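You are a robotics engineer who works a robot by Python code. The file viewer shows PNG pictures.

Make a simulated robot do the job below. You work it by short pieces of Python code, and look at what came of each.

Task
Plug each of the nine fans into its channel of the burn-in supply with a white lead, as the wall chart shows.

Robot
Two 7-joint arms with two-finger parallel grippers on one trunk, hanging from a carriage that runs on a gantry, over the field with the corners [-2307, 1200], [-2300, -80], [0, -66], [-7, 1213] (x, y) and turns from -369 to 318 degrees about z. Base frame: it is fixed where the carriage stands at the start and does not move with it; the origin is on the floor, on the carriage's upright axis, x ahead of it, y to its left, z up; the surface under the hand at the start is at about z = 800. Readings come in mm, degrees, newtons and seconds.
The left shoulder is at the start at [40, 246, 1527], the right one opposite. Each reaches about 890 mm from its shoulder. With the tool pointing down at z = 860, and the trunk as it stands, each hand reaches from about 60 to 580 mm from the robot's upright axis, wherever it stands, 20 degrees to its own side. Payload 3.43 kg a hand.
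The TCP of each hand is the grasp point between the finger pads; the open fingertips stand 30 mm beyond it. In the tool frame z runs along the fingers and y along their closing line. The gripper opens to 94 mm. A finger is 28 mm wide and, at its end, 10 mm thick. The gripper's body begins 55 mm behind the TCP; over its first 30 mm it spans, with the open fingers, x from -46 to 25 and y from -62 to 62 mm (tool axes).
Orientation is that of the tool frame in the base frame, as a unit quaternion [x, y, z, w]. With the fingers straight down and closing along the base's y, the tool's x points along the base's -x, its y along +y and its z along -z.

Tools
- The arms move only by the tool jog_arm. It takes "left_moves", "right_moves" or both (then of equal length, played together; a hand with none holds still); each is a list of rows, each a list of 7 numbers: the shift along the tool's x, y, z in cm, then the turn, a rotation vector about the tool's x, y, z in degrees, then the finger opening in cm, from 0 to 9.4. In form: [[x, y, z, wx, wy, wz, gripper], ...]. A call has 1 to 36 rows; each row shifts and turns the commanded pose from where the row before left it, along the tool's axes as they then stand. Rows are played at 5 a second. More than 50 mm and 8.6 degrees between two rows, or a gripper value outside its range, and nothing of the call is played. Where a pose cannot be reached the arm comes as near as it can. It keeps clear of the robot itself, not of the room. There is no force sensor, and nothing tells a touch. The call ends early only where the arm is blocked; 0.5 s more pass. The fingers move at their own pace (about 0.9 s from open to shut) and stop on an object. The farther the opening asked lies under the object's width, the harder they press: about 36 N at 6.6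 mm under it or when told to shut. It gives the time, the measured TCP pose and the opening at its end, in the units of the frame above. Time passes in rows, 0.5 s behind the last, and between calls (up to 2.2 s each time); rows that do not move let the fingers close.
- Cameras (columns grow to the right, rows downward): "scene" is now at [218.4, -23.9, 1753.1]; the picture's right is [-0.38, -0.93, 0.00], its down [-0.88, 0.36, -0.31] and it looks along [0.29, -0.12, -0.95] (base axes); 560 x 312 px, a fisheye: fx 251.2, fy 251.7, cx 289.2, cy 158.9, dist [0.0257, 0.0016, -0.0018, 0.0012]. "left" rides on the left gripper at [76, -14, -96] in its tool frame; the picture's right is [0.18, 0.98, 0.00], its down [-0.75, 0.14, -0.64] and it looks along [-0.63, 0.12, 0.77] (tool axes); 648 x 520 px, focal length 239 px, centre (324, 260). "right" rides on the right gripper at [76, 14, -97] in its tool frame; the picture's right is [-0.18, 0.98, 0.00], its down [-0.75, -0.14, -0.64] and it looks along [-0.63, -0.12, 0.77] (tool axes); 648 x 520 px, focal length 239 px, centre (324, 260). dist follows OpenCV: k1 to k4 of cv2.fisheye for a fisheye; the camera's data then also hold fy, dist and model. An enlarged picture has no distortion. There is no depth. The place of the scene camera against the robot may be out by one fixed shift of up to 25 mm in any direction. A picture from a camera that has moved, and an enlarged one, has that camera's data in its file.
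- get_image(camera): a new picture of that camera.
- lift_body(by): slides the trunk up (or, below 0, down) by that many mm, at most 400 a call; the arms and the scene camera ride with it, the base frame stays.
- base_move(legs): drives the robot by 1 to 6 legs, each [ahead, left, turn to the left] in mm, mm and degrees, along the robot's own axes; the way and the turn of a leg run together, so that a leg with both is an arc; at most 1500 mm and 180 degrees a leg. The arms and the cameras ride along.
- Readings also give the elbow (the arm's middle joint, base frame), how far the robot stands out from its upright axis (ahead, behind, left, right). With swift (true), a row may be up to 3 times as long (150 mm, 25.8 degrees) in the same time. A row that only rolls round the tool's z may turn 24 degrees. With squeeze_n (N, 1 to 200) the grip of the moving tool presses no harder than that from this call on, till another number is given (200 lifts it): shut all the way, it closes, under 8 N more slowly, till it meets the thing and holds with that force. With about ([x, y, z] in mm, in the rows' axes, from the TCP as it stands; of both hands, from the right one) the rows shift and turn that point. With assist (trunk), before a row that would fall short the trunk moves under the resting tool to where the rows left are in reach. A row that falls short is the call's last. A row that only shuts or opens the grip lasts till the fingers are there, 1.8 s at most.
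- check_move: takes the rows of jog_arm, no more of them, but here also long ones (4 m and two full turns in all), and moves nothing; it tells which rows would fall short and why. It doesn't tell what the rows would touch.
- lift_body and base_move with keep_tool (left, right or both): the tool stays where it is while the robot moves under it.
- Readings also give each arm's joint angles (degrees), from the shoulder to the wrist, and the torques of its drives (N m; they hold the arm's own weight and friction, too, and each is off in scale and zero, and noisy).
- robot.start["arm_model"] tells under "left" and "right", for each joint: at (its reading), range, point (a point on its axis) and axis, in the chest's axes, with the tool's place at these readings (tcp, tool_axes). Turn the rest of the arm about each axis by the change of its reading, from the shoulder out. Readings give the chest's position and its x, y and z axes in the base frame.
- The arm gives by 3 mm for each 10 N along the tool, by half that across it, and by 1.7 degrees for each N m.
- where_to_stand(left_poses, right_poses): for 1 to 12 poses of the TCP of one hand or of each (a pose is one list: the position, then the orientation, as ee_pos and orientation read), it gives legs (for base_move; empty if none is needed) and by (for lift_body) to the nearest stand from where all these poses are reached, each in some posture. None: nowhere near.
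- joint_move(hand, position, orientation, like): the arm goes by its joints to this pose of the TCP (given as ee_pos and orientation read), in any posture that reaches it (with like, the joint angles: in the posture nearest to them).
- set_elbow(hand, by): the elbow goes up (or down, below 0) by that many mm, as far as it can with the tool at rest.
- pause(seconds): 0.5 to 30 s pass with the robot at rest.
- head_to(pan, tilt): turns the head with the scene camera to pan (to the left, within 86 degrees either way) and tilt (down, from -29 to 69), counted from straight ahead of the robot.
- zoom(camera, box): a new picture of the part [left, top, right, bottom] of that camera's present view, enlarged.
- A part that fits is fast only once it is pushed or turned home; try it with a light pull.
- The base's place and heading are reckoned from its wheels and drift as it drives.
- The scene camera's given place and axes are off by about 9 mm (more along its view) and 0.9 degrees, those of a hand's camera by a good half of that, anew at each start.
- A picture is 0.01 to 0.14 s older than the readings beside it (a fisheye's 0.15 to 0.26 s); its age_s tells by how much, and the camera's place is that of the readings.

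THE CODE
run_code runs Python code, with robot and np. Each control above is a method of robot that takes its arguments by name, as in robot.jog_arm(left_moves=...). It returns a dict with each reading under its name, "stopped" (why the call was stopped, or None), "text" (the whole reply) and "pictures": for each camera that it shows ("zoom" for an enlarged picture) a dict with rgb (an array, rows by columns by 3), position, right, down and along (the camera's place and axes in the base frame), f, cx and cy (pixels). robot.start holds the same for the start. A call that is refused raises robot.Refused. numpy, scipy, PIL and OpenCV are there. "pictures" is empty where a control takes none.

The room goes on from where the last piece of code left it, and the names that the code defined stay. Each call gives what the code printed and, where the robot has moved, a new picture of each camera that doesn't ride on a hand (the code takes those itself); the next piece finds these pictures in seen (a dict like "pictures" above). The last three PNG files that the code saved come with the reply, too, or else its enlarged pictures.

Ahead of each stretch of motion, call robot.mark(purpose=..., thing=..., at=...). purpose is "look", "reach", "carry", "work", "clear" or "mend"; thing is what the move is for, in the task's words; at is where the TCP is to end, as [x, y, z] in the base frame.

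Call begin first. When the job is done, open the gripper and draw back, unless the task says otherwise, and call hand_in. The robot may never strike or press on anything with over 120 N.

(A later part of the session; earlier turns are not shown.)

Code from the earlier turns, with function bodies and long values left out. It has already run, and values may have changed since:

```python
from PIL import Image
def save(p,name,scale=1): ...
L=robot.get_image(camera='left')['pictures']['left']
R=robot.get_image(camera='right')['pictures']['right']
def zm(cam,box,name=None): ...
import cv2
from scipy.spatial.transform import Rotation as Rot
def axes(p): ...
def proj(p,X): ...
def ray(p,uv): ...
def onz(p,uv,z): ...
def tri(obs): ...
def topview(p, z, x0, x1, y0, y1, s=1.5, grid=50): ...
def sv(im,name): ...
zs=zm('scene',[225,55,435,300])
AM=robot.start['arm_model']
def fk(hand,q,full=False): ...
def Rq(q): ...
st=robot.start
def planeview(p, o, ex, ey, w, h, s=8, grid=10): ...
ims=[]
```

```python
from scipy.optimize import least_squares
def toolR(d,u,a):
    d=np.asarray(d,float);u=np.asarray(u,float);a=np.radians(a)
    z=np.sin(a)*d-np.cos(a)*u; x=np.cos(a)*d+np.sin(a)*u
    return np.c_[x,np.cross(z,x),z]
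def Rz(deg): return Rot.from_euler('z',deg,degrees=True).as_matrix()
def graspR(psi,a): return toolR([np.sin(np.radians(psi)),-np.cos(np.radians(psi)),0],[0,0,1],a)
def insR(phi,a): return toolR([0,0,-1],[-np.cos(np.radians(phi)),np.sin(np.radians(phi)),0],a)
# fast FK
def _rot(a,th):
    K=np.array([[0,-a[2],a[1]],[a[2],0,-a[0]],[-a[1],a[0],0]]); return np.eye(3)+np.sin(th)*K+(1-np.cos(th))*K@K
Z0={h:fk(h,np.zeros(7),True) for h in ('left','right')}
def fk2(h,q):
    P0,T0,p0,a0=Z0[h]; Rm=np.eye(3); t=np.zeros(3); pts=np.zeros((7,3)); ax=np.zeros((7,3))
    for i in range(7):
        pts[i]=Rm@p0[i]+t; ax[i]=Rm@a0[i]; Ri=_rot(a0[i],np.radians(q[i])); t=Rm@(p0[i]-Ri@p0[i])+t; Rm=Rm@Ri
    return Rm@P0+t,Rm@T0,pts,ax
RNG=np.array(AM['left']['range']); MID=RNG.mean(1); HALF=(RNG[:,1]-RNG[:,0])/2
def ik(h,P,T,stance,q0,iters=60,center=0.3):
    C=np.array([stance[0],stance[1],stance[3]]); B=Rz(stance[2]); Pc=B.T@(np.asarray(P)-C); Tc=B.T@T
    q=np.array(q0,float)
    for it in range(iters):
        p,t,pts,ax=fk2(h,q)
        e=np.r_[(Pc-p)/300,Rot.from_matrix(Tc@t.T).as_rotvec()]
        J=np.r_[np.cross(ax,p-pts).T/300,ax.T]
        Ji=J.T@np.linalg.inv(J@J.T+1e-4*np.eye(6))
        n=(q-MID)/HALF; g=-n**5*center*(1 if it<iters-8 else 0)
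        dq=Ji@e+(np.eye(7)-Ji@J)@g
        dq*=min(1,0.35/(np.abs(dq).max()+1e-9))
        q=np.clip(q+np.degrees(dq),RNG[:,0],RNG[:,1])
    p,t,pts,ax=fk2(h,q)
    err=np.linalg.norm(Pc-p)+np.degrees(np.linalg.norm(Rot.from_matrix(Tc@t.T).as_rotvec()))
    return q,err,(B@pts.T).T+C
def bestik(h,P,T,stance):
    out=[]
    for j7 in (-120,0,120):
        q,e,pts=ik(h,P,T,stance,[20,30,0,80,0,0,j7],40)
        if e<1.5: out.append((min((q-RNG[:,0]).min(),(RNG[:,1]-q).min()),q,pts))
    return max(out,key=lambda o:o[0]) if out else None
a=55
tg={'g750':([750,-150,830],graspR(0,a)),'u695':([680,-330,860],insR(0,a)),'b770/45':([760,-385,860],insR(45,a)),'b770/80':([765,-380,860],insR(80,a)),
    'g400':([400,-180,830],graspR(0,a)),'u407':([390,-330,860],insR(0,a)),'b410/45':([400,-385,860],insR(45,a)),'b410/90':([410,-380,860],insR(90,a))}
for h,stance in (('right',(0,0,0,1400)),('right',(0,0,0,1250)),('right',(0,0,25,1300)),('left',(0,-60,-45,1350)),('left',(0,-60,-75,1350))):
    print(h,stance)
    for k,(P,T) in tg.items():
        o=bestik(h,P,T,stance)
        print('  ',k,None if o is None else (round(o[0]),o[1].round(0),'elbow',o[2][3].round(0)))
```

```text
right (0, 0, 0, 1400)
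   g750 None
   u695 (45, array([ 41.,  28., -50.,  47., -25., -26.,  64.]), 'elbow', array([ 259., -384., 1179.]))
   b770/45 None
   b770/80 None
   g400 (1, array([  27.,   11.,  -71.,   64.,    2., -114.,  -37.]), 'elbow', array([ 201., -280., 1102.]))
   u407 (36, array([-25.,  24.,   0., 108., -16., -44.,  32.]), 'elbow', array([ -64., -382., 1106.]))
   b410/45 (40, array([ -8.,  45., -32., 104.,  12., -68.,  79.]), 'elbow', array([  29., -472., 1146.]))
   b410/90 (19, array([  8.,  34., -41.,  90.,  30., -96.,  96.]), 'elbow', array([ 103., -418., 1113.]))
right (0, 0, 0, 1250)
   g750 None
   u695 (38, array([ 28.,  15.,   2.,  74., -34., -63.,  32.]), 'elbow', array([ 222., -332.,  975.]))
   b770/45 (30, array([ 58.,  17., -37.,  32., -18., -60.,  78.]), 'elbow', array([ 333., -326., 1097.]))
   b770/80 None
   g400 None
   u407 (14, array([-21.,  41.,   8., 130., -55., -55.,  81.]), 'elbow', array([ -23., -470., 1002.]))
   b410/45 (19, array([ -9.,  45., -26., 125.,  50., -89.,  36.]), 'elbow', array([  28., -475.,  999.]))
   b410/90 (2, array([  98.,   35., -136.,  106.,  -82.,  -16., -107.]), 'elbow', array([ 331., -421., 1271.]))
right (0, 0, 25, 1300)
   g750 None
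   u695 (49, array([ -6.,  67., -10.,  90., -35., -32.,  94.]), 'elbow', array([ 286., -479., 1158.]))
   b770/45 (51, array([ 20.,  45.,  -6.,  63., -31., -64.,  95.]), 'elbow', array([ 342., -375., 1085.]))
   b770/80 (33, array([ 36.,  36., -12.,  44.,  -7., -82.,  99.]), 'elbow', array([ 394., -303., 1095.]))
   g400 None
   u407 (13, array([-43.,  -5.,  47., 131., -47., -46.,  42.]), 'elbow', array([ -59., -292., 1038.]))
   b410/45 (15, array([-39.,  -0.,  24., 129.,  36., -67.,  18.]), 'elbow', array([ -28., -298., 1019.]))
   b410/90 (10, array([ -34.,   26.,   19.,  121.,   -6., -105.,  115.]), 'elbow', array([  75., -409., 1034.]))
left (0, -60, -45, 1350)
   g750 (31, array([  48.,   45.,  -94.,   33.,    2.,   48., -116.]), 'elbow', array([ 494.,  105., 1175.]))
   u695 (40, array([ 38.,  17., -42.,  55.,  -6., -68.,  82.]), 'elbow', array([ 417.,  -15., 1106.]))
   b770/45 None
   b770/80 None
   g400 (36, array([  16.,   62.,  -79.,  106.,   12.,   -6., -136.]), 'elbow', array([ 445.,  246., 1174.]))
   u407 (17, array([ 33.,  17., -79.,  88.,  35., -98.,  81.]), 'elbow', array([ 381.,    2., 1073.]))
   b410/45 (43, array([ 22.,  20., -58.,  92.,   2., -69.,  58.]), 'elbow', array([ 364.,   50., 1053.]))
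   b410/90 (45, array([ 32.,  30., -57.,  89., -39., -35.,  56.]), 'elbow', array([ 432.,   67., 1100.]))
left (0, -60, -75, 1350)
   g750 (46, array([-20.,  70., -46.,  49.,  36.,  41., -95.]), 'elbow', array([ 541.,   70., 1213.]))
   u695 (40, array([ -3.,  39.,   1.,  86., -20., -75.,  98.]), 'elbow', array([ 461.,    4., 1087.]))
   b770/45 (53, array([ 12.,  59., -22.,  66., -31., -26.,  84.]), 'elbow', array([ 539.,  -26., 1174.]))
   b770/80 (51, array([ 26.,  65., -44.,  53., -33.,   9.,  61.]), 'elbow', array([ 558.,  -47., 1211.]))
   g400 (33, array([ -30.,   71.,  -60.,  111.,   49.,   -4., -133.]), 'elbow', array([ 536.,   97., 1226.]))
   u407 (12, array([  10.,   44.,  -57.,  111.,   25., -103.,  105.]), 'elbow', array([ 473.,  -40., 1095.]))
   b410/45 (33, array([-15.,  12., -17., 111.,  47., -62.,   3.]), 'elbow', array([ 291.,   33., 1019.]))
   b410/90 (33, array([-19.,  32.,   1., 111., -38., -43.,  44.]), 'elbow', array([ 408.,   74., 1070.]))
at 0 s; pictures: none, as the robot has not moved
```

```python
import time, itertools
from scipy.spatial.transform import Slerp
def marg(q): return min((q-RNG[:,0]).min(),(RNG[:,1]-q).min())
def follow(h,stance,q,A,B,n=8,lift=60):
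    sl=Slerp([0,1],Rot.from_matrix([A[1],B[1]])); m=marg(q); ymin=1e9
    for t in np.linspace(0,1,n+1)[1:]:
        P=np.array(A[0])*(1-t)+np.array(B[0])*t+[0,0,lift*np.sin(np.pi*t)]
        q,e,pts=ik(h,P,sl(t).as_matrix(),stance,q,14)
        if e>2: return None
        m=min(m,marg(q)); ymin=min(ymin,pts[3:,1].min())
    return m,q,pts,ymin
def pairscore(h,stance,G,I):
    # start from the insertion, go back to the grasp
    o=bestik(h,I[0],I[1],stance)
    if o is None: return None
    r=follow(h,stance,o[1],I,G)
    if r is None: return None
    return min(r[0],o[0]),o[1],r[1],min(r[3],o[2][3:,1].min())
t0=time.time()
a=50
res=[]
for h,hs in (('right',(15,40,65)),('left',(-20,-50,-80))):
  for hd in hs:
    for ry in (-60,80,220):
      for cz in (1200,1350):
        s=(0,ry,hd,cz)
        r1=pairscore(h,s,([750,-150,830],graspR(0,a)),([680,-330,860],insR(0,a)))
        if r1: print(h,s,round(r1[0]),r1[1].round(0),r1[2].round(0),round(r1[3]))
print(time.time()-t0)
```

```text
right (0, 220, 15, 1200) 2 [  8.  76. -14.  72. -40.  -8.  82.] [ 63.  23. -46.  19. -26. -86. -50.] -340
right (0, 80, 40, 1200) 0 [ 32.  10.  96. 102. -33. -86. -30.] [  24.   41.   -3.   66.  -21. -114.  -51.] -330
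right (0, 80, 40, 1350) 6 [-23.  25.  56.  81. -39. -33.  38.] [ 42.  34. -31.  20. -27. -83. -33.] -356
right (0, 220, 40, 1200) 9 [ 22.  33. 108.  75. -57. -82. -14.] [  12.   48.   13.   64.  -34. -104.  -49.] -330
right (0, 220, 40, 1350) 17 [-27.  40.  61.  53. -44. -15.  33.] [ 34.  45. -27.  22. -28. -73. -37.] -341
right (0, -60, 65, 1350) 0 [-31.   3.  76.  95. -37. -37.  39.] [ 11.  42.  14.  43. -41. -99. -18.] -360
right (0, 80, 65, 1350) 8 [-32.  12.  94.  73. -49. -28.  29.] [ -8.  47.  25.  46. -48. -88. -17.] -348
right (0, 220, 65, 1350) 16 [-50.  34.  87.  27. -48.   3.  25.] [-23.  50.  31.  40. -38. -72. -29.] -330
left (0, -60, -20, 1200) 12 [ 60. -11. -54.  37.  -9. -69.  77.] [ 60.  -3.  52.  22. -21. -76. 102.] -330
left (0, -60, -50, 1200) 9 [ 34.  27. -28.  84. -22. -89.  89.] [  48.    1.   74.   74.   15. -105.   64.] -330
left (0, -60, -50, 1350) 23 [ 33.  24. -42.  63.   5. -70.  78.] [ 42.  11.  88.  44. -15. -83.  78.] -330
left (0, 80, -50, 1200) 18 [ 56.  10. -43.  47.  -8. -79.  84.] [ 53.  -5.  70.  64.   6. -90.  79.] -330
left (0, -60, -80, 1350) 15 [-13.  43.   3.  90.  -9. -74.  97.] [ 30.  28. 122.  58.  -5. -99.  60.] -330
left (0, 80, -80, 1200) 8 [ 17.  39.   2.  85. -28. -93.  97.] [  44.   15.   95.   83.   11. -107.   67.] -330
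left (0, 80, -80, 1350) 27 [ 18.  39. -18.  66.  -4. -74.  93.] [ 37.  21. 113.  56. -13. -87.  75.] -330
left (0, 220, -80, 1200) 21 [ 50.  33. -27.  48. -17. -81.  94.] [ 50.  12.  88.  72.   4. -91.  82.] -330
4.690576791763306
at 0 s; pictures: none, as the robot has not moved
```

```python
a=50
def table(h,s,xs):
    print(h,s)
    for x in xs:
        row=[]
        for I in (([x-60,-330,860],insR(0,a)),([x,-385,860],insR(45,a)),([x,-380,860],insR(85,a))):
            r=pairscore(h,s,([x,-170,830],graspR(0,a)),I)
            row.append(None if r is None else (round(r[0]),r[2].round(0).astype(int).tolist()))
        print('  ',x,row)
for s in ((0,80,-80,1350),(0,0,-80,1400),(0,40,-90,1380),(0,20,-70,1380)):
    table('left',s,(760,660,560,460,360))
for s in ((0,80,-80,1350),(0,20,-70,1380)):
    table('right',s,(400,300,200,80))
```

```text
left (0, 80, -80, 1350)
   760 [(30, [37, 23, 111, 51, -17, -83, 81]), (31, [37, 23, 111, 51, -15, -84, 79]), (21, [45, 31, 112, 43, 44, -77, 22])]
   660 [(17, [44, 5, 112, 78, 7, -92, 54]), (2, [14, 14, 90, 61, -82, -54, 158]), (4, [3, 17, 73, 64, -77, -37, 168])]
   560 [(2, [46, -8, 109, 93, 40, -96, 24]), (0, [52, -4, 131, 93, -38, -96, 81]), (0, [-1, 0, 73, 86, -79, -38, 172])]
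   460 [None, None, None]
   360 [None, (0, [-29, -20, 41, 113, -51, -29, 172]), (0, [-29, -20, 41, 113, -51, -29, 172])]
left (0, 0, -80, 1400)
   760 [(27, [23, 31, 120, 34, -28, -79, 84]), (28, [20, 32, 119, 30, -36, -75, 93]), None]
   660 [(16, [37, 12, 124, 70, -7, -93, 57]), (7, [-2, 19, 80, 51, -77, -33, 156]), (10, [-7, 21, 71, 53, -74, -22, 162])]
   560 [None, (5, [-12, 3, 71, 77, -75, -25, 167]), (3, [-15, 4, 68, 78, -73, -22, 169])]
   460 [None, (3, [-22, -11, 62, 94, -68, -21, 169]), (2, [-23, -10, 61, 94, -67, -20, 170])]
   360 [(4, [-37, -18, 43, 105, -52, -16, 168]), (4, [-37, -18, 43, 105, -51, -16, 168]), (4, [-37, -18, 43, 105, -51, -15, 168])]
left (0, 40, -90, 1380)
   760 [(16, [23, 33, 131, 44, -21, -85, 78]), (13, [1, 41, 119, 15, -58, -57, 120]), None]
   660 [(19, [36, 17, 128, 74, 4, -96, 50]), (5, [-9, 19, 86, 57, -79, -27, 164]), (6, [-12, 19, 81, 58, -76, -22, 166])]
   560 [(3, [39, 4, 125, 90, 34, -102, 22]), (0, [-15, 1, 79, 82, -76, -23, 172]), (0, [-16, 1, 79, 82, -76, -23, 172])]
   460 [None, (0, [-21, -14, 72, 98, -70, -22, 172]), (0, [-21, -14, 72, 98, -70, -21, 172])]
   360 [None, (0, [-37, -22, 49, 109, -50, -15, 172]), (0, [-37, -22, 49, 109, -50, -15, 172])]
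left (0, 20, -70, 1380)
   760 [(32, [34, 22, 104, 39, -22, -78, 84]), (36, [34, 22, 104, 39, -23, -78, 85]), None]
   660 [(13, [42, 2, 109, 72, -2, -90, 59]), (7, [18, 12, 87, 54, -77, -58, 146]), (10, [5, 18, 62, 56, -73, -33, 162])]
   560 [None, (6, [-1, 1, 66, 79, -77, -37, 166]), (2, [-5, 3, 59, 80, -74, -32, 170])]
   460 [None, (2, [-14, -10, 54, 96, -69, -31, 170]), (1, [-17, -9, 51, 96, -67, -29, 171])]
   360 [(1, [-31, -16, 36, 107, -53, -26, 168]), (4, [-31, -16, 35, 107, -52, -25, 168]), (3, [-31, -15, 34, 107, -51, -25, 169])]
right (0, 80, -80, 1350)
   400 [None, None, None]
   300 [None, None, None]
   200 [None, (8, [36, -15, -108, 72, -42, -100, -24]), (9, [37, -14, -109, 73, -34, -99, -30])]
   80 [None, (8, [36, 4, -108, 95, -45, -107, -19]), (9, [38, 4, -112, 96, -36, -106, -25])]
right (0, 20, -70, 1380)
   400 [None, None, None]
   300 [None, None, None]
   200 [None, (10, [30, -13, -109, 69, -32, -104, -24]), (7, [30, -13, -109, 69, -31, -104, -25])]
   80 [(2, [28, 4, -109, 90, -41, -113, -13]), (3, [30, 4, -113, 91, -32, -112, -18]), (1, [-27, -8, -63, 82, 79, -11, -171])]
at 0 s; pictures: none, as the robot has not moved
```

```python
def rows_between(A,B,g,dmax=45,amax=8.0,n=None):
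    (P0,T0),(P1,T1)=A,B
    P0=np.asarray(P0,float);P1=np.asarray(P1,float)
    rv=Rot.from_matrix(T0.T@T1).as_rotvec()
    if n is None: n=max(1,int(np.ceil(max(np.linalg.norm(P1-P0)/dmax,np.degrees(np.linalg.norm(rv))/amax))))
    out=[];T=T0
    for i in range(n):
        out.append(list(T.T@(P1-P0)/n/10)+list(np.degrees(rv)/n)+[g]); T=T@Rot.from_rotvec(rv/n).as_matrix()
    return [[float(v) for v in r] for r in out]
cur=robot.start
def emu(pose,s,cur):
    # pose as seen from stance s, put before the robot as it now stands
    C=np.array([s[0],s[1],s[3]]);B=Rz(s[2]); Cc=np.array(cur['chest position']); Bc=np.array(cur['chest axes']).T
    return Cc+Bc@B.T@(np.asarray(pose[0],float)-C), Bc@B.T@pose[1]
def chk(h,poses,s,cur):
    A=(np.array(cur[h+'_ee_pos']),Rq(cur[h+'_orientation'])); rows=[]
    for p in poses:
        Bp=emu(p,s,cur) if s is not None else (np.asarray(p[0],float),p[1])
        rows+=rows_between(A,Bp,4,n=1); A=Bp
    return robot.check_move(**{h+'_moves':rows})
a=58
s=(0,80,-80,1350)
r=chk('left',[([750,-130,900],graspR(0,a)),([750,-150,830],graspR(0,a)),([750,-150,900],graspR(0,a)),([680,-330,900],insR(0,a)),([680,-330,860],insR(0,a))],s,cur)
print(r)
```

```text
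{'stopped': None, 'text': "left hand would fall short: row 1, 2, 3, 4 (row 1: the arm would meet the robot's body; short by 552.0 mm and 130.0 degrees; another posture of the arm reaches the last pose; with assist the robot looks for a place from which the rows are in reach)", 'left hand would fall short': "row 1, 2, 3, 4 (row 1: the arm would meet the robot's body; short by 552.0 mm and 130.0 degrees; another posture of the arm reaches the last pose; with assist the robot looks for a place from which the rows are in reach)", 'pictures': {}}
at 0 s; pictures: scene
```

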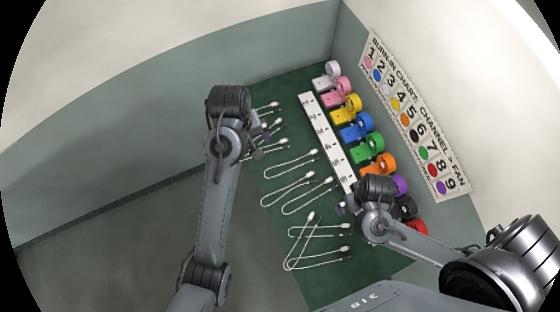

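```python
rng=np.random.default_rng(0)
def sols(h,P,T,s,n=6):
    out=[]
    seeds=[[20,30,0,80,0,-60,j] for j in (-120,0,120)]+[[20,50,-60,60,0,0,-120],[20,50,-60,60,0,0,120],[30,20,90,60,0,-80,70]]
    for q0 in seeds[:n]:
        q,e,pts=ik(h,P,T,s,q0,35)
        if e<1.5 and not any(np.abs(q-o).max()<15 for o in out): out.append(q)
    return out
def score(h,s,G,Is):
    best=None
    for q in sols(h,G[0],G[1],s):
        m=marg(q); qs=[q]
        for I in Is:
            r=follow(h,s,q,G,I,n=6)
            if r is None: m=-1;break
            m=min(m,r[0],(r[3]+530-60)/2); qs.append(r[1])
        if best is None or m>best[0]: best=(m,qs)
    return best
a=55
t0=time.time(); res=[]
G=([745,-150,830],graspR(0,a)); Is=[([680,-330,860],insR(0,a)),([672,-383,860],insR(55,a))]
for h,hs in (('right',(20,35,50,65,80)),('left',(-40,-55,-70,-85))):
  for hd in hs:
    for ry in (-60,20,100,180,260):
      for cz in (1220,1300,1380):
        s=(0,ry,hd,cz); b=score(h,s,G,Is)
        if b and b[0]>0: res.append((b[0],h,s,b[1]))
res.sort(key=lambda r:-r[0])
for hh in ('left','right'):
  for r in [r for r in res if r[1]==hh][:8]: print(round(r[0]),r[1],r[2],[q.round(0).astype(int).tolist() for q in r[3]])
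print(time.time()-t0)
```

```text
29 left (0, 100, -70, 1380) [[40, 19, 107, 38, -9, -76, 69], [39, 20, -24, 37, 10, -62, 71], [35, 20, -2, 39, -15, -39, 24]]
28 left (0, 180, -85, 1300) [[36, 24, 113, 52, -52, -81, 117], [33, 37, -13, 53, -16, -75, 95], [28, 35, 5, 53, -28, -48, 44]]
28 left (0, 180, -85, 1380) [[36, 28, 119, 37, -11, -74, 72], [38, 27, -14, 30, 9, -60, 73], [33, 28, 8, 34, -14, -37, 24]]
27 left (0, 100, -70, 1300) [[41, 15, 104, 53, -49, -84, 112], [37, 30, -26, 57, -17, -76, 95], [32, 27, -7, 57, -29, -49, 43]]
26 left (0, 20, -70, 1380) [[39, 21, 112, 46, -3, -85, 60], [20, 27, -16, 63, 11, -69, 68], [18, 19, 12, 62, -20, -46, 20]]
26 left (0, 260, -85, 1220) [[42, 22, 99, 57, -57, -80, 135], [55, 33, -24, 32, -16, -74, 91], [50, 35, -7, 36, -29, -49, 44]]
25 left (0, 20, -55, 1300) [[43, 10, 92, 47, -48, -83, 111], [42, 22, -37, 57, -19, -75, 95], [37, 20, -17, 56, -31, -48, 41]]
24 left (0, 180, -70, 1220) [[46, 12, 91, 58, -59, -82, 134], [56, 23, -31, 39, -20, -77, 94], [52, 25, -16, 41, -32, -50, 46]]
30 right (0, 180, 65, 1380) [[-11, 50, 14, 32, -33, -74, -27], [-32, 29, 114, 35, -50, -30, 1], [-27, 24, 98, 51, -10, -45, 38]]
27 right (0, 260, 35, 1300) [[28, 40, -21, 34, 28, -83, -92], [34, 34, 101, 58, 21, -71, -92], [28, 33, 83, 54, 34, -46, -36]]
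26 right (0, 100, 80, 1380) [[-28, 44, 37, 37, -37, -77, -22], [-38, 15, 120, 45, -52, -28, 11], [-29, 14, 111, 57, -9, -48, 38]]
26 right (0, 100, 65, 1380) [[-3, 48, 11, 36, -38, -82, -20], [-21, 17, 109, 62, -51, -41, 9], [-26, 15, 86, 69, -9, -53, 50]]
25 right (0, 260, 50, 1300) [[-1, 56, 8, 45, -43, -82, -27], [-14, 40, 117, 43, -51, -55, -11], [-20, 35, 88, 56, -14, -55, 36]]
24 right (0, 180, 50, 1380) [[18, 46, -14, 26, -20, -77, -39], [-13, 28, 98, 52, -47, -43, -1], [-15, 26, 76, 59, -3, -51, 36]]
24 right (0, 100, 50, 1380) [[23, 36, -15, 26, 23, -83, -76], [31, 22, 119, 75, 8, -68, -85], [15, 16, 91, 71, 30, -46, -20]]
23 right (0, 20, 80, 1380) [[-19, 44, 34, 40, -41, -85, -17], [-25, 8, 119, 67, -52, -39, 14], [-27, 6, 99, 73, -6, -55, 47]]
47.295069456100464
at 0 s; pictures: none, as the robot has not moved
```

```python
def zoom_at(cam,uv,half=54):
    W,H=(648,520) if cam!='scene' else (560,312)
    hw=half; hh=half*520/648 if cam!='scene' else half
    l=min(max(uv[0]-hw,0),W-2*hw); t=min(max(uv[1]-hh,0),H-2*hh)
    return robot.zoom(camera=cam,box=[int(l),int(t),int(l+2*hw),int(t+2*hh)])['pictures']['zoom']
EX=np.array([-1.,0,0]);EY=np.array([0,1.,0])
def find_socket(z,X,kind,win=40,s=8):
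    im=planeview(z,X,EX,EY,win,win,s=s,grid=0)
    g=im.astype(np.float32).max(2)
    g=cv2.GaussianBlur(g,(0,0),1.0)
    bg=np.median(g); 
    lo=np.percentile(g[g>0],0.5) if (g>0).any() else 0
    th=(bg+lo)/2
    n,lab,stt,cen=cv2.connectedComponentsWithStats(((g<th)&(g>0)).astype(np.uint8))
    best=None
    for i in range(1,n):
        w,h,A=stt[i,2]/s,stt[i,3]/s,stt[i,4]/s/s
        ok=(3.5<w<9 and 10<h<18 and A>0.72*w*h) if kind=='u' else (3.5<w<9 and 3.5<h<9 and 0.62*w*h<A and abs(w-h)<1.8)
        if ok:
            dd=np.hypot(*(cen[i]+.5-win*s/2))
            if best is None or dd<best[0]: best=(dd,i,w,h)
    if best is None: return None,im
    c=(cen[best[1]]+.5)/s-win/2
    Y=np.asarray(X,float)+EX*c[0]+EY*c[1]
    im=im.copy(); cv2.drawMarker(im,tuple(int(v) for v in cen[best[1]]),(255,0,0),0,12)
    return (Y,best[2],best[3]),im
FANS=['white','pink','yellow','blue','green','orange','purple','black','red']
def raw_uv(p,X): return proj(p,X)
guessL={'u1':(706,-364),'u2':(627,-364),'u3':(548,-365),'u4':(470,-365),'white':(783,-431),'pink':(685,-432),'yellow':(587,-432),'blue':(490,-433)}
guessR={'u4':(524,-333),'u5':(443,-334),'u6':(362,-334),'u7':(281,-335),'u8':(201,-336),'u9':(121,-337),'purple':(232,-410),'black':(134,-410)}
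start_obs={}
tiles=[]
for cam,p,G_ in (('left',L,guessL),('right',R,guessR)):
    for k,xy in G_.items():
        uv=proj(p,[xy[0],xy[1],800]); X=onz(p,uv,830)
        z=zoom_at(cam,uv)
        f,im=find_socket(z,X,'u' if k[0]=='u' else 'b')
        tiles.append(im[40:-40,40:-40])
        if f: start_obs[cam,k]=({kk:vv for kk,vv in z.items() if kk!='rgb'},proj(z,f[0])); print(cam,k,f)
        else: print(cam,k,None)
sv(np.vstack([np.hstack(tiles[i:i+4]) for i in range(0,16,4)]),'a.png')
print(tri([start_obs['left','u4'],start_obs['right','u4']]))
```

```text
left u1 (array([ 684.58, -340.96,  830.  ]), np.float64(6.375), np.float64(14.125))
left u2 (array([ 610.87, -341.31,  830.  ]), np.float64(6.25), np.float64(14.125))
left u3 (array([ 537.4, -341.8,  830. ]), np.float64(6.125), np.float64(14.125))
left u4 (array([ 464.  , -342.15,  830.  ]), np.float64(6.25), np.float64(14.125))
left white (array([ 757.22, -404.26,  830.  ]), np.float64(6.875), np.float64(7.125))
left pink (array([ 665.48, -404.73,  830.  ]), np.float64(6.75), np.float64(7.0))
left yellow (array([ 573.88, -405.1 ,  830.  ]), np.float64(6.875), np.float64(7.0))
left blue (array([ 482.55, -405.57,  830.  ]), np.float64(6.75), np.float64(6.875))
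right u4 (array([ 489.33, -322.7 ,  830.  ]), np.float64(6.25), np.float64(14.25))
right u5 (array([ 415.4 , -323.42,  830.  ]), np.float64(6.25), np.float64(14.125))
right u6 (array([ 341.79, -324.08,  830.  ]), np.float64(6.25), np.float64(14.125))
right u7 (array([ 268.51, -324.74,  830.  ]), np.float64(6.125), np.float64(13.875))
right u8 (array([ 195.58, -325.42,  830.  ]), np.float64(6.25), np.float64(14.0))
right u9 (array([ 122.97, -326.07,  830.  ]), np.float64(6.25), np.float64(14.0))
right purple (array([ 223.83, -392.29,  830.  ]), np.float64(6.375), np.float64(6.5))
right black (array([ 134.84, -392.94,  830.  ]), np.float64(5.875), np.float64(6.0))
(array([ 457.21, -315.28,  860.41]), [3.23, 3.23])
at 0 s; pictures: a.png
```

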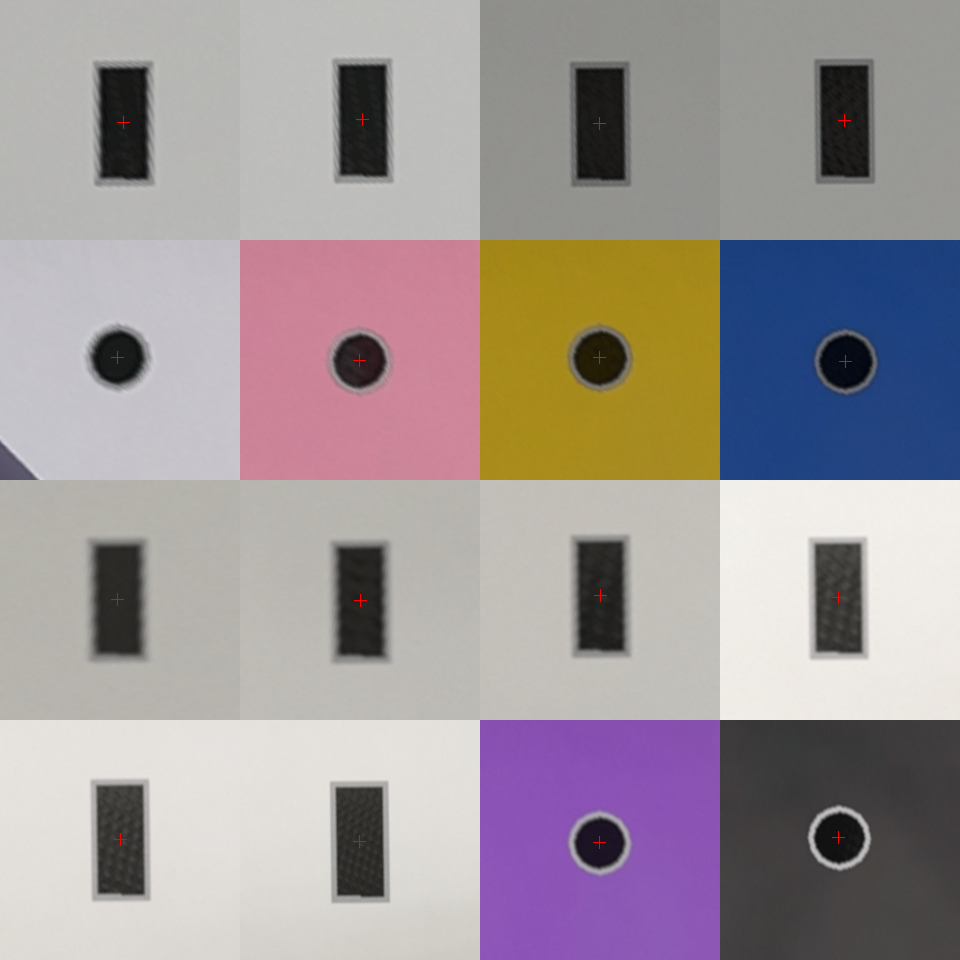

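```python
def leg_to(cur,x,y,hd):
    x0,y0,h0=cur['robot x, y, heading']; d=np.array([x-x0,y-y0]); th=np.radians(hd-h0)
    db=Rz(h0)[:2,:2].T@d
    if abs(th)>1e-6:
        M=np.array([[np.sin(th),-(1-np.cos(th))],[1-np.cos(th),np.sin(th)]])/th
        db=np.linalg.solve(M,db)
    return [float(db[0]),float(db[1]),float(hd-h0)]
def show(r,keys=('stopped','time','left_ee_pos','left_orientation','left_grip_width','left_joint angles','left_elbow','robot x, y, heading','chest position')):
    print({k:r.get(k) for k in keys})
leg=leg_to(cur,-3,60,-70); print(leg)
robot.mark(purpose='reach',thing='white lead at the far end',at=[740,-130,900])
cur=robot.base_move(legs=[leg]); print(cur['text'])
L1=robot.get_image(camera='left')['pictures']['left']; R1=robot.get_image(camera='right')['pictures']['right']
save(L1,'l.png',1.5); save(R1,'r.png',1.5)
```

```text
[-43.21251583827557, 48.530658731418974, -70.0]
time: 3.6
left_ee_pos: [139.1, -378.6, 1157.0]
left_orientation: [0.58, 0.815, 0.0, 0.0]
left_grip_width: 94.2
left_joint angles: [19.8, -8.8, -32.4, 93.6, 8.0, -115.2, 26.1]
left_joint torques: [14.59, -9.77, 0.77, 5.31, -0.28, 0.21, -0.21]
left_elbow: [220.3, -48.5, 1225.1]
right_ee_pos: [-157.2, -224.4, 1030.6]
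right_orientation: [0.579, 0.815, -0.001, 0.001]
right_grip_width: 93.8
right_joint angles: [-24.8, 25.5, -32.5, 126.7, 70.2, -96.3, -30.1]
right_joint torques: [0.9, 3.85, 1.17, 7.09, -0.03, -0.02, 0.06]
right_elbow: [-383.6, 3.5, 1232.6]
trunk travel left (down, up): [-680.0, 101.0]
robot x, y, heading: [-8.0, 56.9, -70.7]
stands out: [515.0, 144.0, 312.0, 455.0]
chest position: [-7.3, 61.8, 1526.4]
chest axes: [[0.3286, -0.9445, 0.0001], [0.9445, 0.3286, -0.0001], [0.0, 0.0001, 1.0]]
head pan, tilt: [-22.2, 71.9]
at 4 s; pictures: scene, l.png, r.png
```

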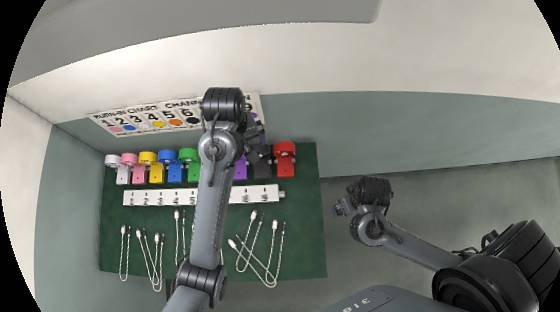

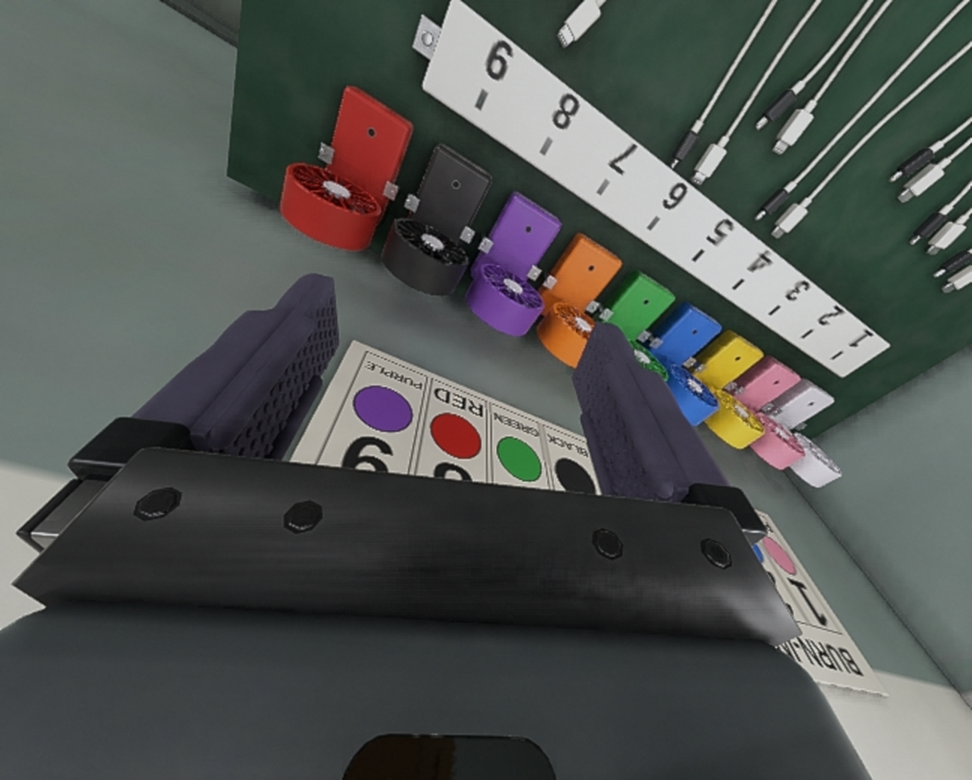

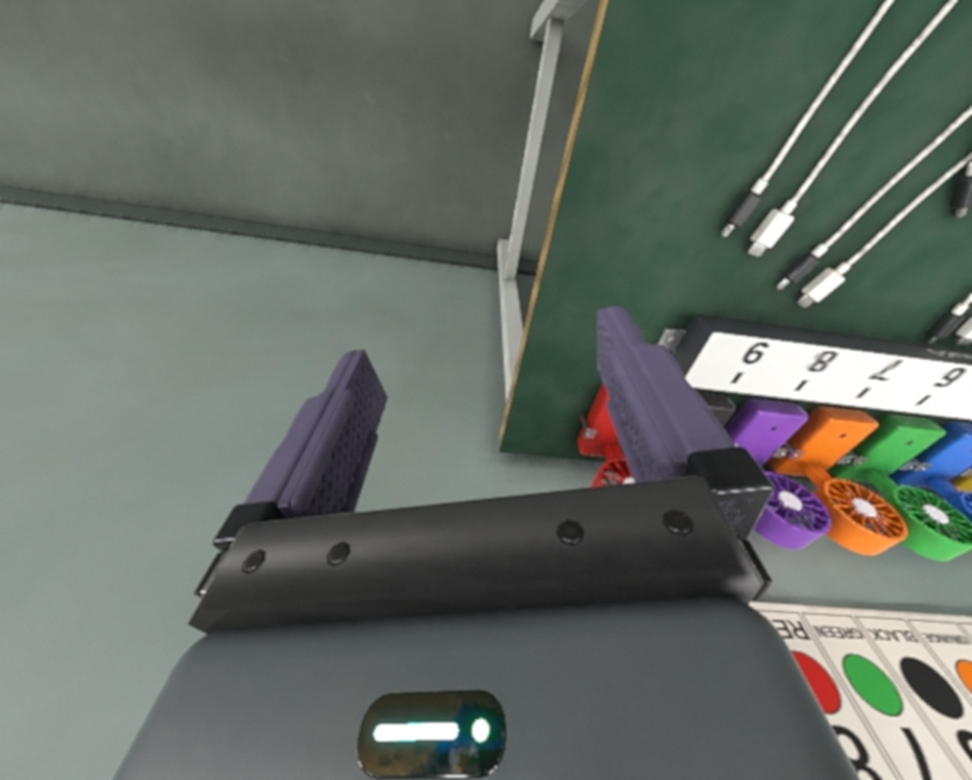

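```python
def meta(z): return {k:v for k,v in z.items() if k!='rgb'}
CH={'pink':1,'blue':2,'white':3,'yellow':4,'orange':5,'black':6,'green':7,'red':8,'purple':9}
NAMES=['u%d'%i for i in range(1,10)]+FANS
# map frame: strip-aligned. u_i at (-(i-1)*su,0,zu); fans at (fx0-j*sf,fy,zf)+small offsets
OBS=[]   # (view id, cam, stance id, name, meta, uv)
for (cam,k),(m,uv) in start_obs.items(): OBS.append((('v0',cam),cam,0,k,m,uv))
CAL={'left':np.zeros(6),'right':np.zeros(6),'scene':np.zeros(6)}
ST={0:np.array([675.,-320.,0.5]),1:np.array([675.,-320.,0.5])}   # map origin x,y and angle in each stand's reckoned frame
MP={'su':70.,'zu':850.,'fx0':68.,'sf':87.,'fy':-61.,'zf':850.}
OFF={k:np.zeros(2) for k in NAMES}
def lm_map(k,MP=None,OFF_=None):
    MP=MP or globals()['MP']; OFF_=OFF_ or OFF
    if k[0]=='u': X=np.array([-(int(k[1])-1)*MP['su'],0,MP['zu']])
    else: X=np.array([MP['fx0']-FANS.index(k)*MP['sf'],MP['fy'],MP['zf']])
    X[:2]+=OFF_[k]; return X
def tobase(X,s): return Rz(s[2])@np.asarray(X,float)+[s[0],s[1],0]
def tomap(X,s): return Rz(s[2]).T@(np.asarray(X,float)-[s[0],s[1],0])
SID=1
def lm(k): return tobase(lm_map(k),ST[SID])
def cal(p,cam,c=None):
    c=CAL[cam] if c is None else c
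    A=axes(p); q=dict(p); q['position']=np.asarray(p['position'],float)+A.T@c[:3]
    A2=_rot(c[3:]/(np.linalg.norm(c[3:])+1e-12),np.radians(np.linalg.norm(c[3:])))@A
    q['right'],q['down'],q['along']=A2
    return q
def detect(cam,vid,names,win=40,p=None,tiles=None):
    if p is None: p=robot.get_image(camera=cam)['pictures'][cam]
    pc=cal(p,cam); got={}
    for k in names:
        X=lm(k); uv=proj(pc,X)
        if not np.isfinite(uv).all() or not (8<uv[0]<640 and 8<uv[1]<400): continue
        z=zoom_at(cam,uv); zc=cal(z,cam)
        f,im=find_socket(zc,X,'u' if k[0]=='u' else 'b',win=win)
        if tiles is not None:
            im=im.copy(); cv2.putText(im,k,(3,14),0,0.5,(0,255,255),1); tiles.append(cv2.resize(im,(200,200)))
        if f: got[k]=(meta(z),proj(zc,f[0]),f[0]-X)
    return got
def sheet(tiles,name,n=6):
    if not tiles: return
    t=list(tiles)+[np.zeros_like(tiles[0])]*((-len(tiles))%n)
    sv(np.vstack([np.hstack(t[i:i+n]) for i in range(0,len(t),n)]),name)
tiles=[]
g=detect('left','v1',NAMES,win=60,tiles=tiles)
for k,v in g.items(): print(k,v[2])
g2=detect('right','v1',NAMES,win=60,tiles=tiles)
for k,v in g2.items(): print(k,v[2])
sheet(tiles,'a.png',7)
```

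```text
u1 [-20.72   6.3    0.  ]
u2 [-19.74   6.22   0.  ]
u3 [-18.56   6.14   0.  ]
u4 [-17.66   6.1    0.  ]
u5 [-16.74   6.03   0.  ]
u6 [-15.91   5.86   0.  ]
u9 [-13.88   5.65   0.  ]
yellow [-27.6   -2.51   0.  ]
blue [-26.58  -2.63   0.  ]
green [-25.56  -2.75   0.  ]
purple [-23.84  -2.98   0.  ]
red [-22.63  -3.28   0.  ]
u6 [-8.39  1.47  0.  ]
u7 [-8.08  1.51  0.  ]
u8 [-7.4   1.46  0.  ]
u9 [-6.52  1.47  0.  ]
at 4 s; pictures: a.png
```

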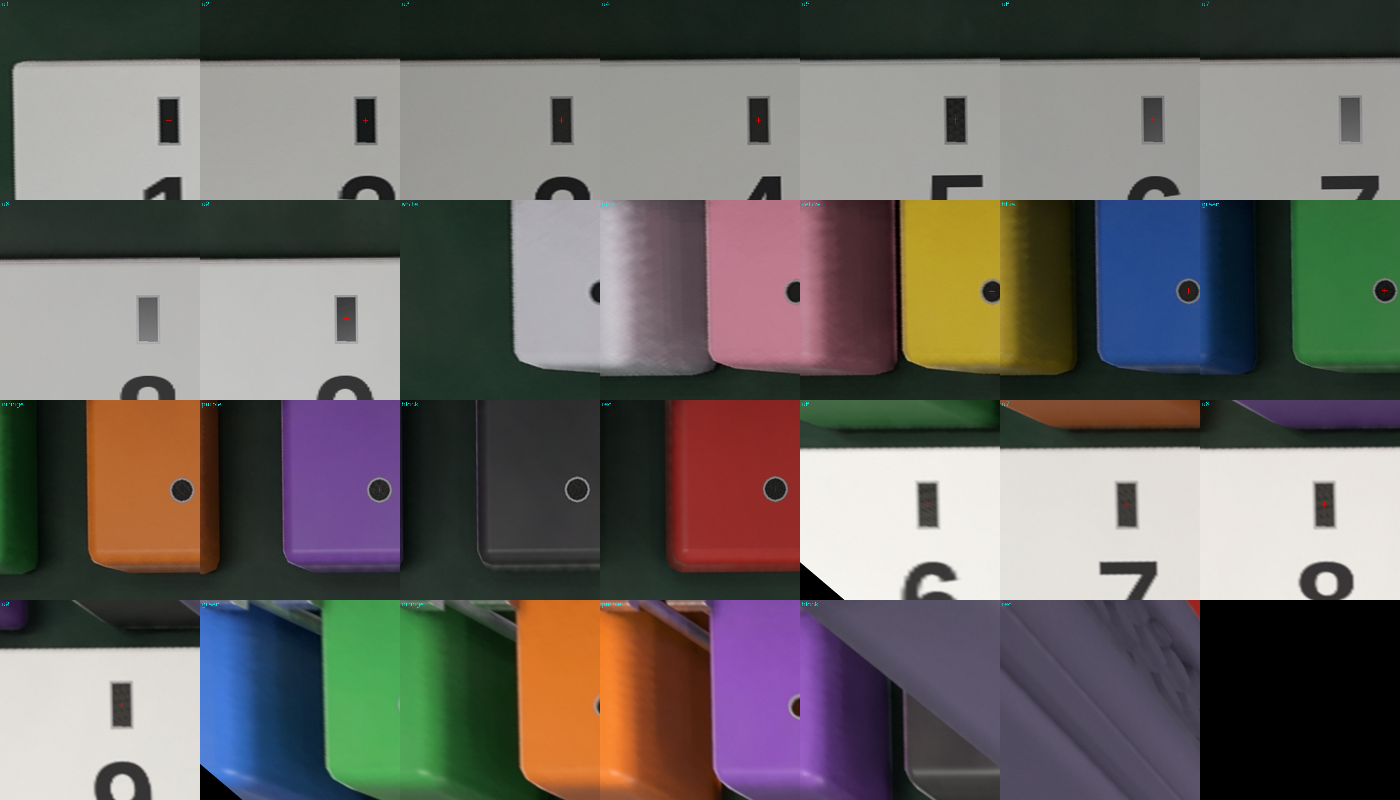

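```python
def addobs(g,cam,vid):
    for k,v in g.items():
        OBS[:]=[o for o in OBS if not (o[0]==(vid,cam) and o[3]==k)]
        OBS.append(((vid,cam),cam,SID,k,v[0],v[1]))
addobs(g,'left','v1'); addobs(g2,'right','v1')
VN={}
def BA(verbose=True,sp=0.25,sr=0.05):
    views=sorted({o[0] for o in OBS}); cams=sorted({o[1] for o in OBS}); sids=sorted(ST); mk=list(MP)
    x0=np.r_[np.concatenate([CAL[c] for c in cams]),np.concatenate([ST[s] for s in sids]),[MP[k] for k in mk],np.concatenate([OFF[k] for k in NAMES]),np.concatenate([VN.get(v,np.zeros(6)) for v in views])]
    n=len(OBS)
    pos=np.array([o[4]['position'] for o in OBS],float); A=np.array([axes(o[4]) for o in OBS])
    nuv=np.array([[(o[5][0]-o[4]['cx'])/o[4]['f'],(o[5][1]-o[4]['cy'])/o[4]['f'],1] for o in OBS]); nuv/=np.linalg.norm(nuv,axis=1)[:,None]
    ci=np.array([cams.index(o[1]) for o in OBS]); si=np.array([sids.index(o[2]) for o in OBS]); ki=np.array([NAMES.index(o[3]) for o in OBS]); vi=np.array([views.index(o[0]) for o in OBS])
    def un(x):
        i=0;C=x[i:i+6*len(cams)].reshape(-1,6);i+=C.size;S=x[i:i+3*len(sids)].reshape(-1,3);i+=S.size
        M=dict(zip(mk,x[i:i+len(mk)]));i+=len(mk);O=x[i:i+36].reshape(-1,2);i+=36;V=x[i:].reshape(-1,6);return C,S,M,O,V
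    def err(x):
        C,S,M,O,V=un(x); Od=dict(zip(NAMES,O)); X=np.array([lm_map(k,M,Od) for k in NAMES])[ki]
        s=S[si];c,sn=np.cos(np.radians(s[:,2])),np.sin(np.radians(s[:,2]))
        Xb=np.c_[c*X[:,0]-sn*X[:,1]+s[:,0],sn*X[:,0]+c*X[:,1]+s[:,1],X[:,2]]
        cc=C[ci]+V[vi]
        Xc=Rot.from_rotvec(np.radians(cc[:,3:])).apply(np.einsum('nij,nj->ni',A,Xb-pos)-cc[:,:3])
        d=np.linalg.norm(Xc,axis=1)
        return Xc/d[:,None]-nuv,d
    def res(x):
        C,S,M,O,V=un(x); e,d=err(x)
        sig=np.hypot(0.0004,0.06/d)
        return np.r_[(e/sig[:,None]).ravel(),(C/[4,4,4,.45,.45,.45]).ravel(),(np.diff(S,axis=0)/[5,5,.5]).ravel(),(O/0.15).ravel(),(V/[sp,sp,sp,sr,sr,sr]).ravel()]
    r=least_squares(res,x0,method='lm')
    C,S,M,O,V=un(r.x)
    for c,v in zip(cams,C): CAL[c]=v.copy()
    for s,v in zip(sids,S): ST[s]=v.copy()
    MP.update(M)
    for k,v in zip(NAMES,O): OFF[k]=v.copy()
    for k,v in zip(views,V): VN[k]=v.copy()
    sd=un(np.sqrt(np.diag(np.linalg.inv(r.jac.T@r.jac))))
    e,d=err(r.x); em=np.linalg.norm(e,axis=1)*d
    if verbose:
        print('cost',round(2*r.cost,1),'n',2*n,'rms mm',em.mean().round(3),'max',em.max().round(2),OBS[int(em.argmax())][0],OBS[int(em.argmax())][3])
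        for c,v,s_ in zip(cams,C,sd[0]): print(c,v,'+-',s_)
        print('ST',S[-1],'+-',sd[1][-1]); print({k:(round(M[k],2),round(sd[2][k],2)) for k in mk})
        print('view noise',np.abs(V).max(0),'last',V[-1])
BA()
g=detect('left','v1',NAMES,win=30); addobs(g,'left','v1'); g2=detect('right','v1',NAMES,win=30); addobs(g2,'right','v1')
print(list(g),list(g2)); BA(); print(ST)
```

```text
cost 11.9 n 64 rms mm 0.028 max 0.05 ('v1', 'left') u1
left [ 3.89  1.39  5.78 -0.23 -0.28 -0.2 ] +- [2.61 3.53 2.86 0.11 0.2  0.23]
right [ 0.   -1.91 -6.2  -0.47  0.35  0.08] +- [3.08 2.79 2.73 0.13 0.2  0.23]
ST [ 662.5  -313.03    0.59] +- [8.9  4.71 0.3 ]
{'su': (np.float64(69.29), np.float64(0.88)), 'zu': (np.float64(847.34), np.float64(5.19)), 'fx0': (np.float64(79.13), np.float64(1.11)), 'sf': (np.float64(89.08), np.float64(1.14)), 'fy': (np.float64(-72.14), np.float64(0.93)), 'zf': (np.float64(833.55), np.float64(5.34))}
view noise [0.03 0.02 0.04 0.01 0.01 0.  ] last [-0.01  0.01  0.02  0.    0.01 -0.  ]
['u1', 'u2', 'u3', 'u4', 'u5', 'u6', 'u7', 'u8', 'u9', 'white', 'pink', 'yellow', 'blue', 'green', 'orange', 'purple', 'black', 'red'] ['u6', 'u7', 'u8', 'u9', 'green', 'orange', 'purple']
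cost 12.3 n 82 rms mm 0.029 max 0.06 ('v1', 'left') u5
left [ 3.89  1.41  5.77 -0.23 -0.28 -0.2 ] +- [2.61 3.53 2.86 0.1  0.19 0.23]
right [ 0.01 -1.94 -6.21 -0.46  0.35  0.09] +- [3.07 2.78 2.73 0.1  0.2  0.23]
ST [ 662.52 -313.06    0.59] +- [8.86 4.7  0.3 ]
{'su': (np.float64(69.29), np.float64(0.88)), 'zu': (np.float64(847.35), np.float64(5.17)), 'fx0': (np.float64(79.14), np.float64(1.09)), 'sf': (np.float64(89.08), np.float64(1.13)), 'fy': (np.float64(-72.15), np.float64(0.93)), 'zf': (np.float64(833.52), np.float64(5.33))}
view noise [0.03 0.02 0.04 0.01 0.01 0.  ] last [-0.01  0.01  0.02  0.    0.01 -0.  ]
{0: array([ 669.9 , -315.99,    0.56]), 1: array([ 662.52, -313.06,    0.59])}
at 4 s; pictures: 098_zoom.png, 099_zoom.png, 100_zoom.png
```

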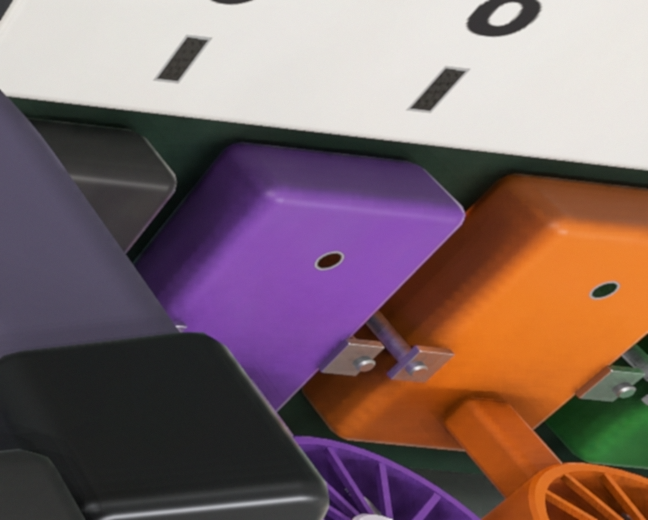

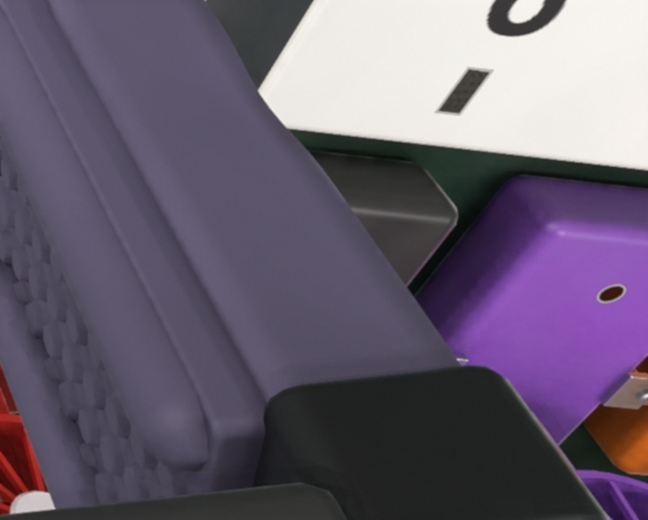

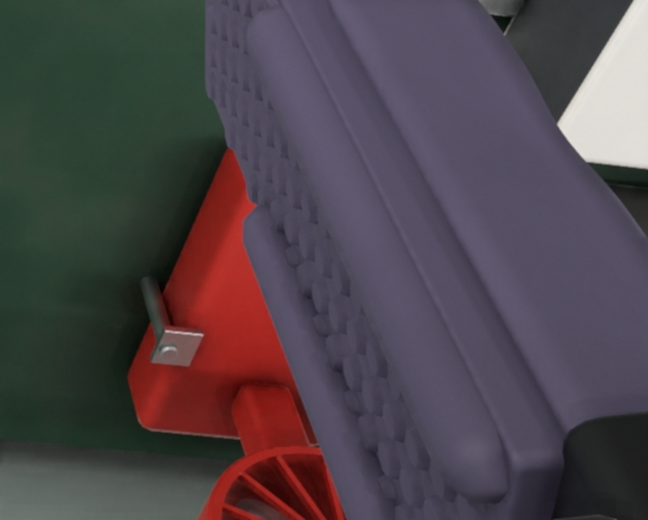

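```python
def stance(cur):
    c=cur['chest position']; ax=cur['chest axes'][0]
    return (c[0],c[1],np.degrees(np.arctan2(ax[1],ax[0])),c[2])
def fkb(h,q,s):
    p,t,pts,ax=fk2(h,q); B=Rz(s[2]); C=np.array([s[0],s[1],s[3]]); return B@p+C,B@t,(B@pts.T).T+C
s=stance(cur); print(s)
q0=np.array(cur['left_joint angles']); print(fkb('left',q0,s)[0],cur['left_ee_pos'])
a=57
s2=(s[0],s[1],s[2],1390)
Ph=np.array([735,-150,890]); 
qt,e,pts=ik('left',Ph,graspR(0,a),s2,[40,19,107,38,-9,-76,69]); print(qt,e,pts[3:])
way=[]
for t in np.linspace(0,1,9):
    P,T,pts=fkb('left',q0*(1-t)+qt*t,s); way.append((P,T)); print(P.round(0),T[:,2].round(2),T[:,0].round(2),'elbow',pts[3].round(0))
r=chk('left',way[1:],None,cur); print(r['text'])
zs=zm('scene',[95,190,205,300]); sv(topview(zs,800,400,850,-300,120,s=2),'a.png')
zs2=zm('scene',[200,190,310,300]); sv(topview(zs2,800,0,450,-300,120,s=2),'b.png')
```

```text
(-7.3, 61.8, np.float64(-70.81675695725306), 1526.4)
[ 139.48 -377.86 1156.85] [139.1, -378.6, 1157.0]
[ 45.53  15.15 107.83  57.9    5.72 -90.55  55.62] 1.695869723772742e-13 [[ 421.86  -65.47 1159.61]
 [ 670.35  -15.38 1030.12]
 [ 734.9     9.35  993.48]
 [ 734.9   -36.78  963.53]]
[ 139. -378. 1157.] [ 0.  0. -1.] [-0.33  0.94  0.  ] elbow [ 219.  -47. 1223.]
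[ 272. -406. 1150.] [-0.04 -0.02 -1.  ] [-0.64  0.76  0.01] elbow [ 251.  -59. 1229.]
[ 402. -402. 1146.] [-0.09 -0.07 -0.99] [-0.87  0.49  0.04] elbow [ 282.  -68. 1237.]
[ 518. -369. 1140.] [-0.14 -0.15 -0.98] [-0.98  0.16  0.11] elbow [ 313.  -73. 1246.]
[ 611. -318. 1129.] [-0.17 -0.27 -0.95] [-0.96 -0.16  0.22] elbow [ 341.  -74. 1256.]
[ 678. -259. 1110.] [-0.18 -0.41 -0.89] [-0.82 -0.43  0.37] elbow [ 366.  -73. 1266.]
[ 717. -204. 1084.] [-0.16 -0.57 -0.81] [-0.59 -0.6   0.54] elbow [ 388.  -71. 1276.]
[ 734. -166. 1055.] [-0.1  -0.71 -0.69] [-0.3  -0.64  0.71] elbow [ 406.  -68. 1286.]
[ 735. -150. 1026.] [-0.   -0.84 -0.54] [ 0.   -0.54  0.84] elbow [ 422.  -65. 1296.]
every row is in reach
at 4 s; pictures: scene, a.png, b.png
```

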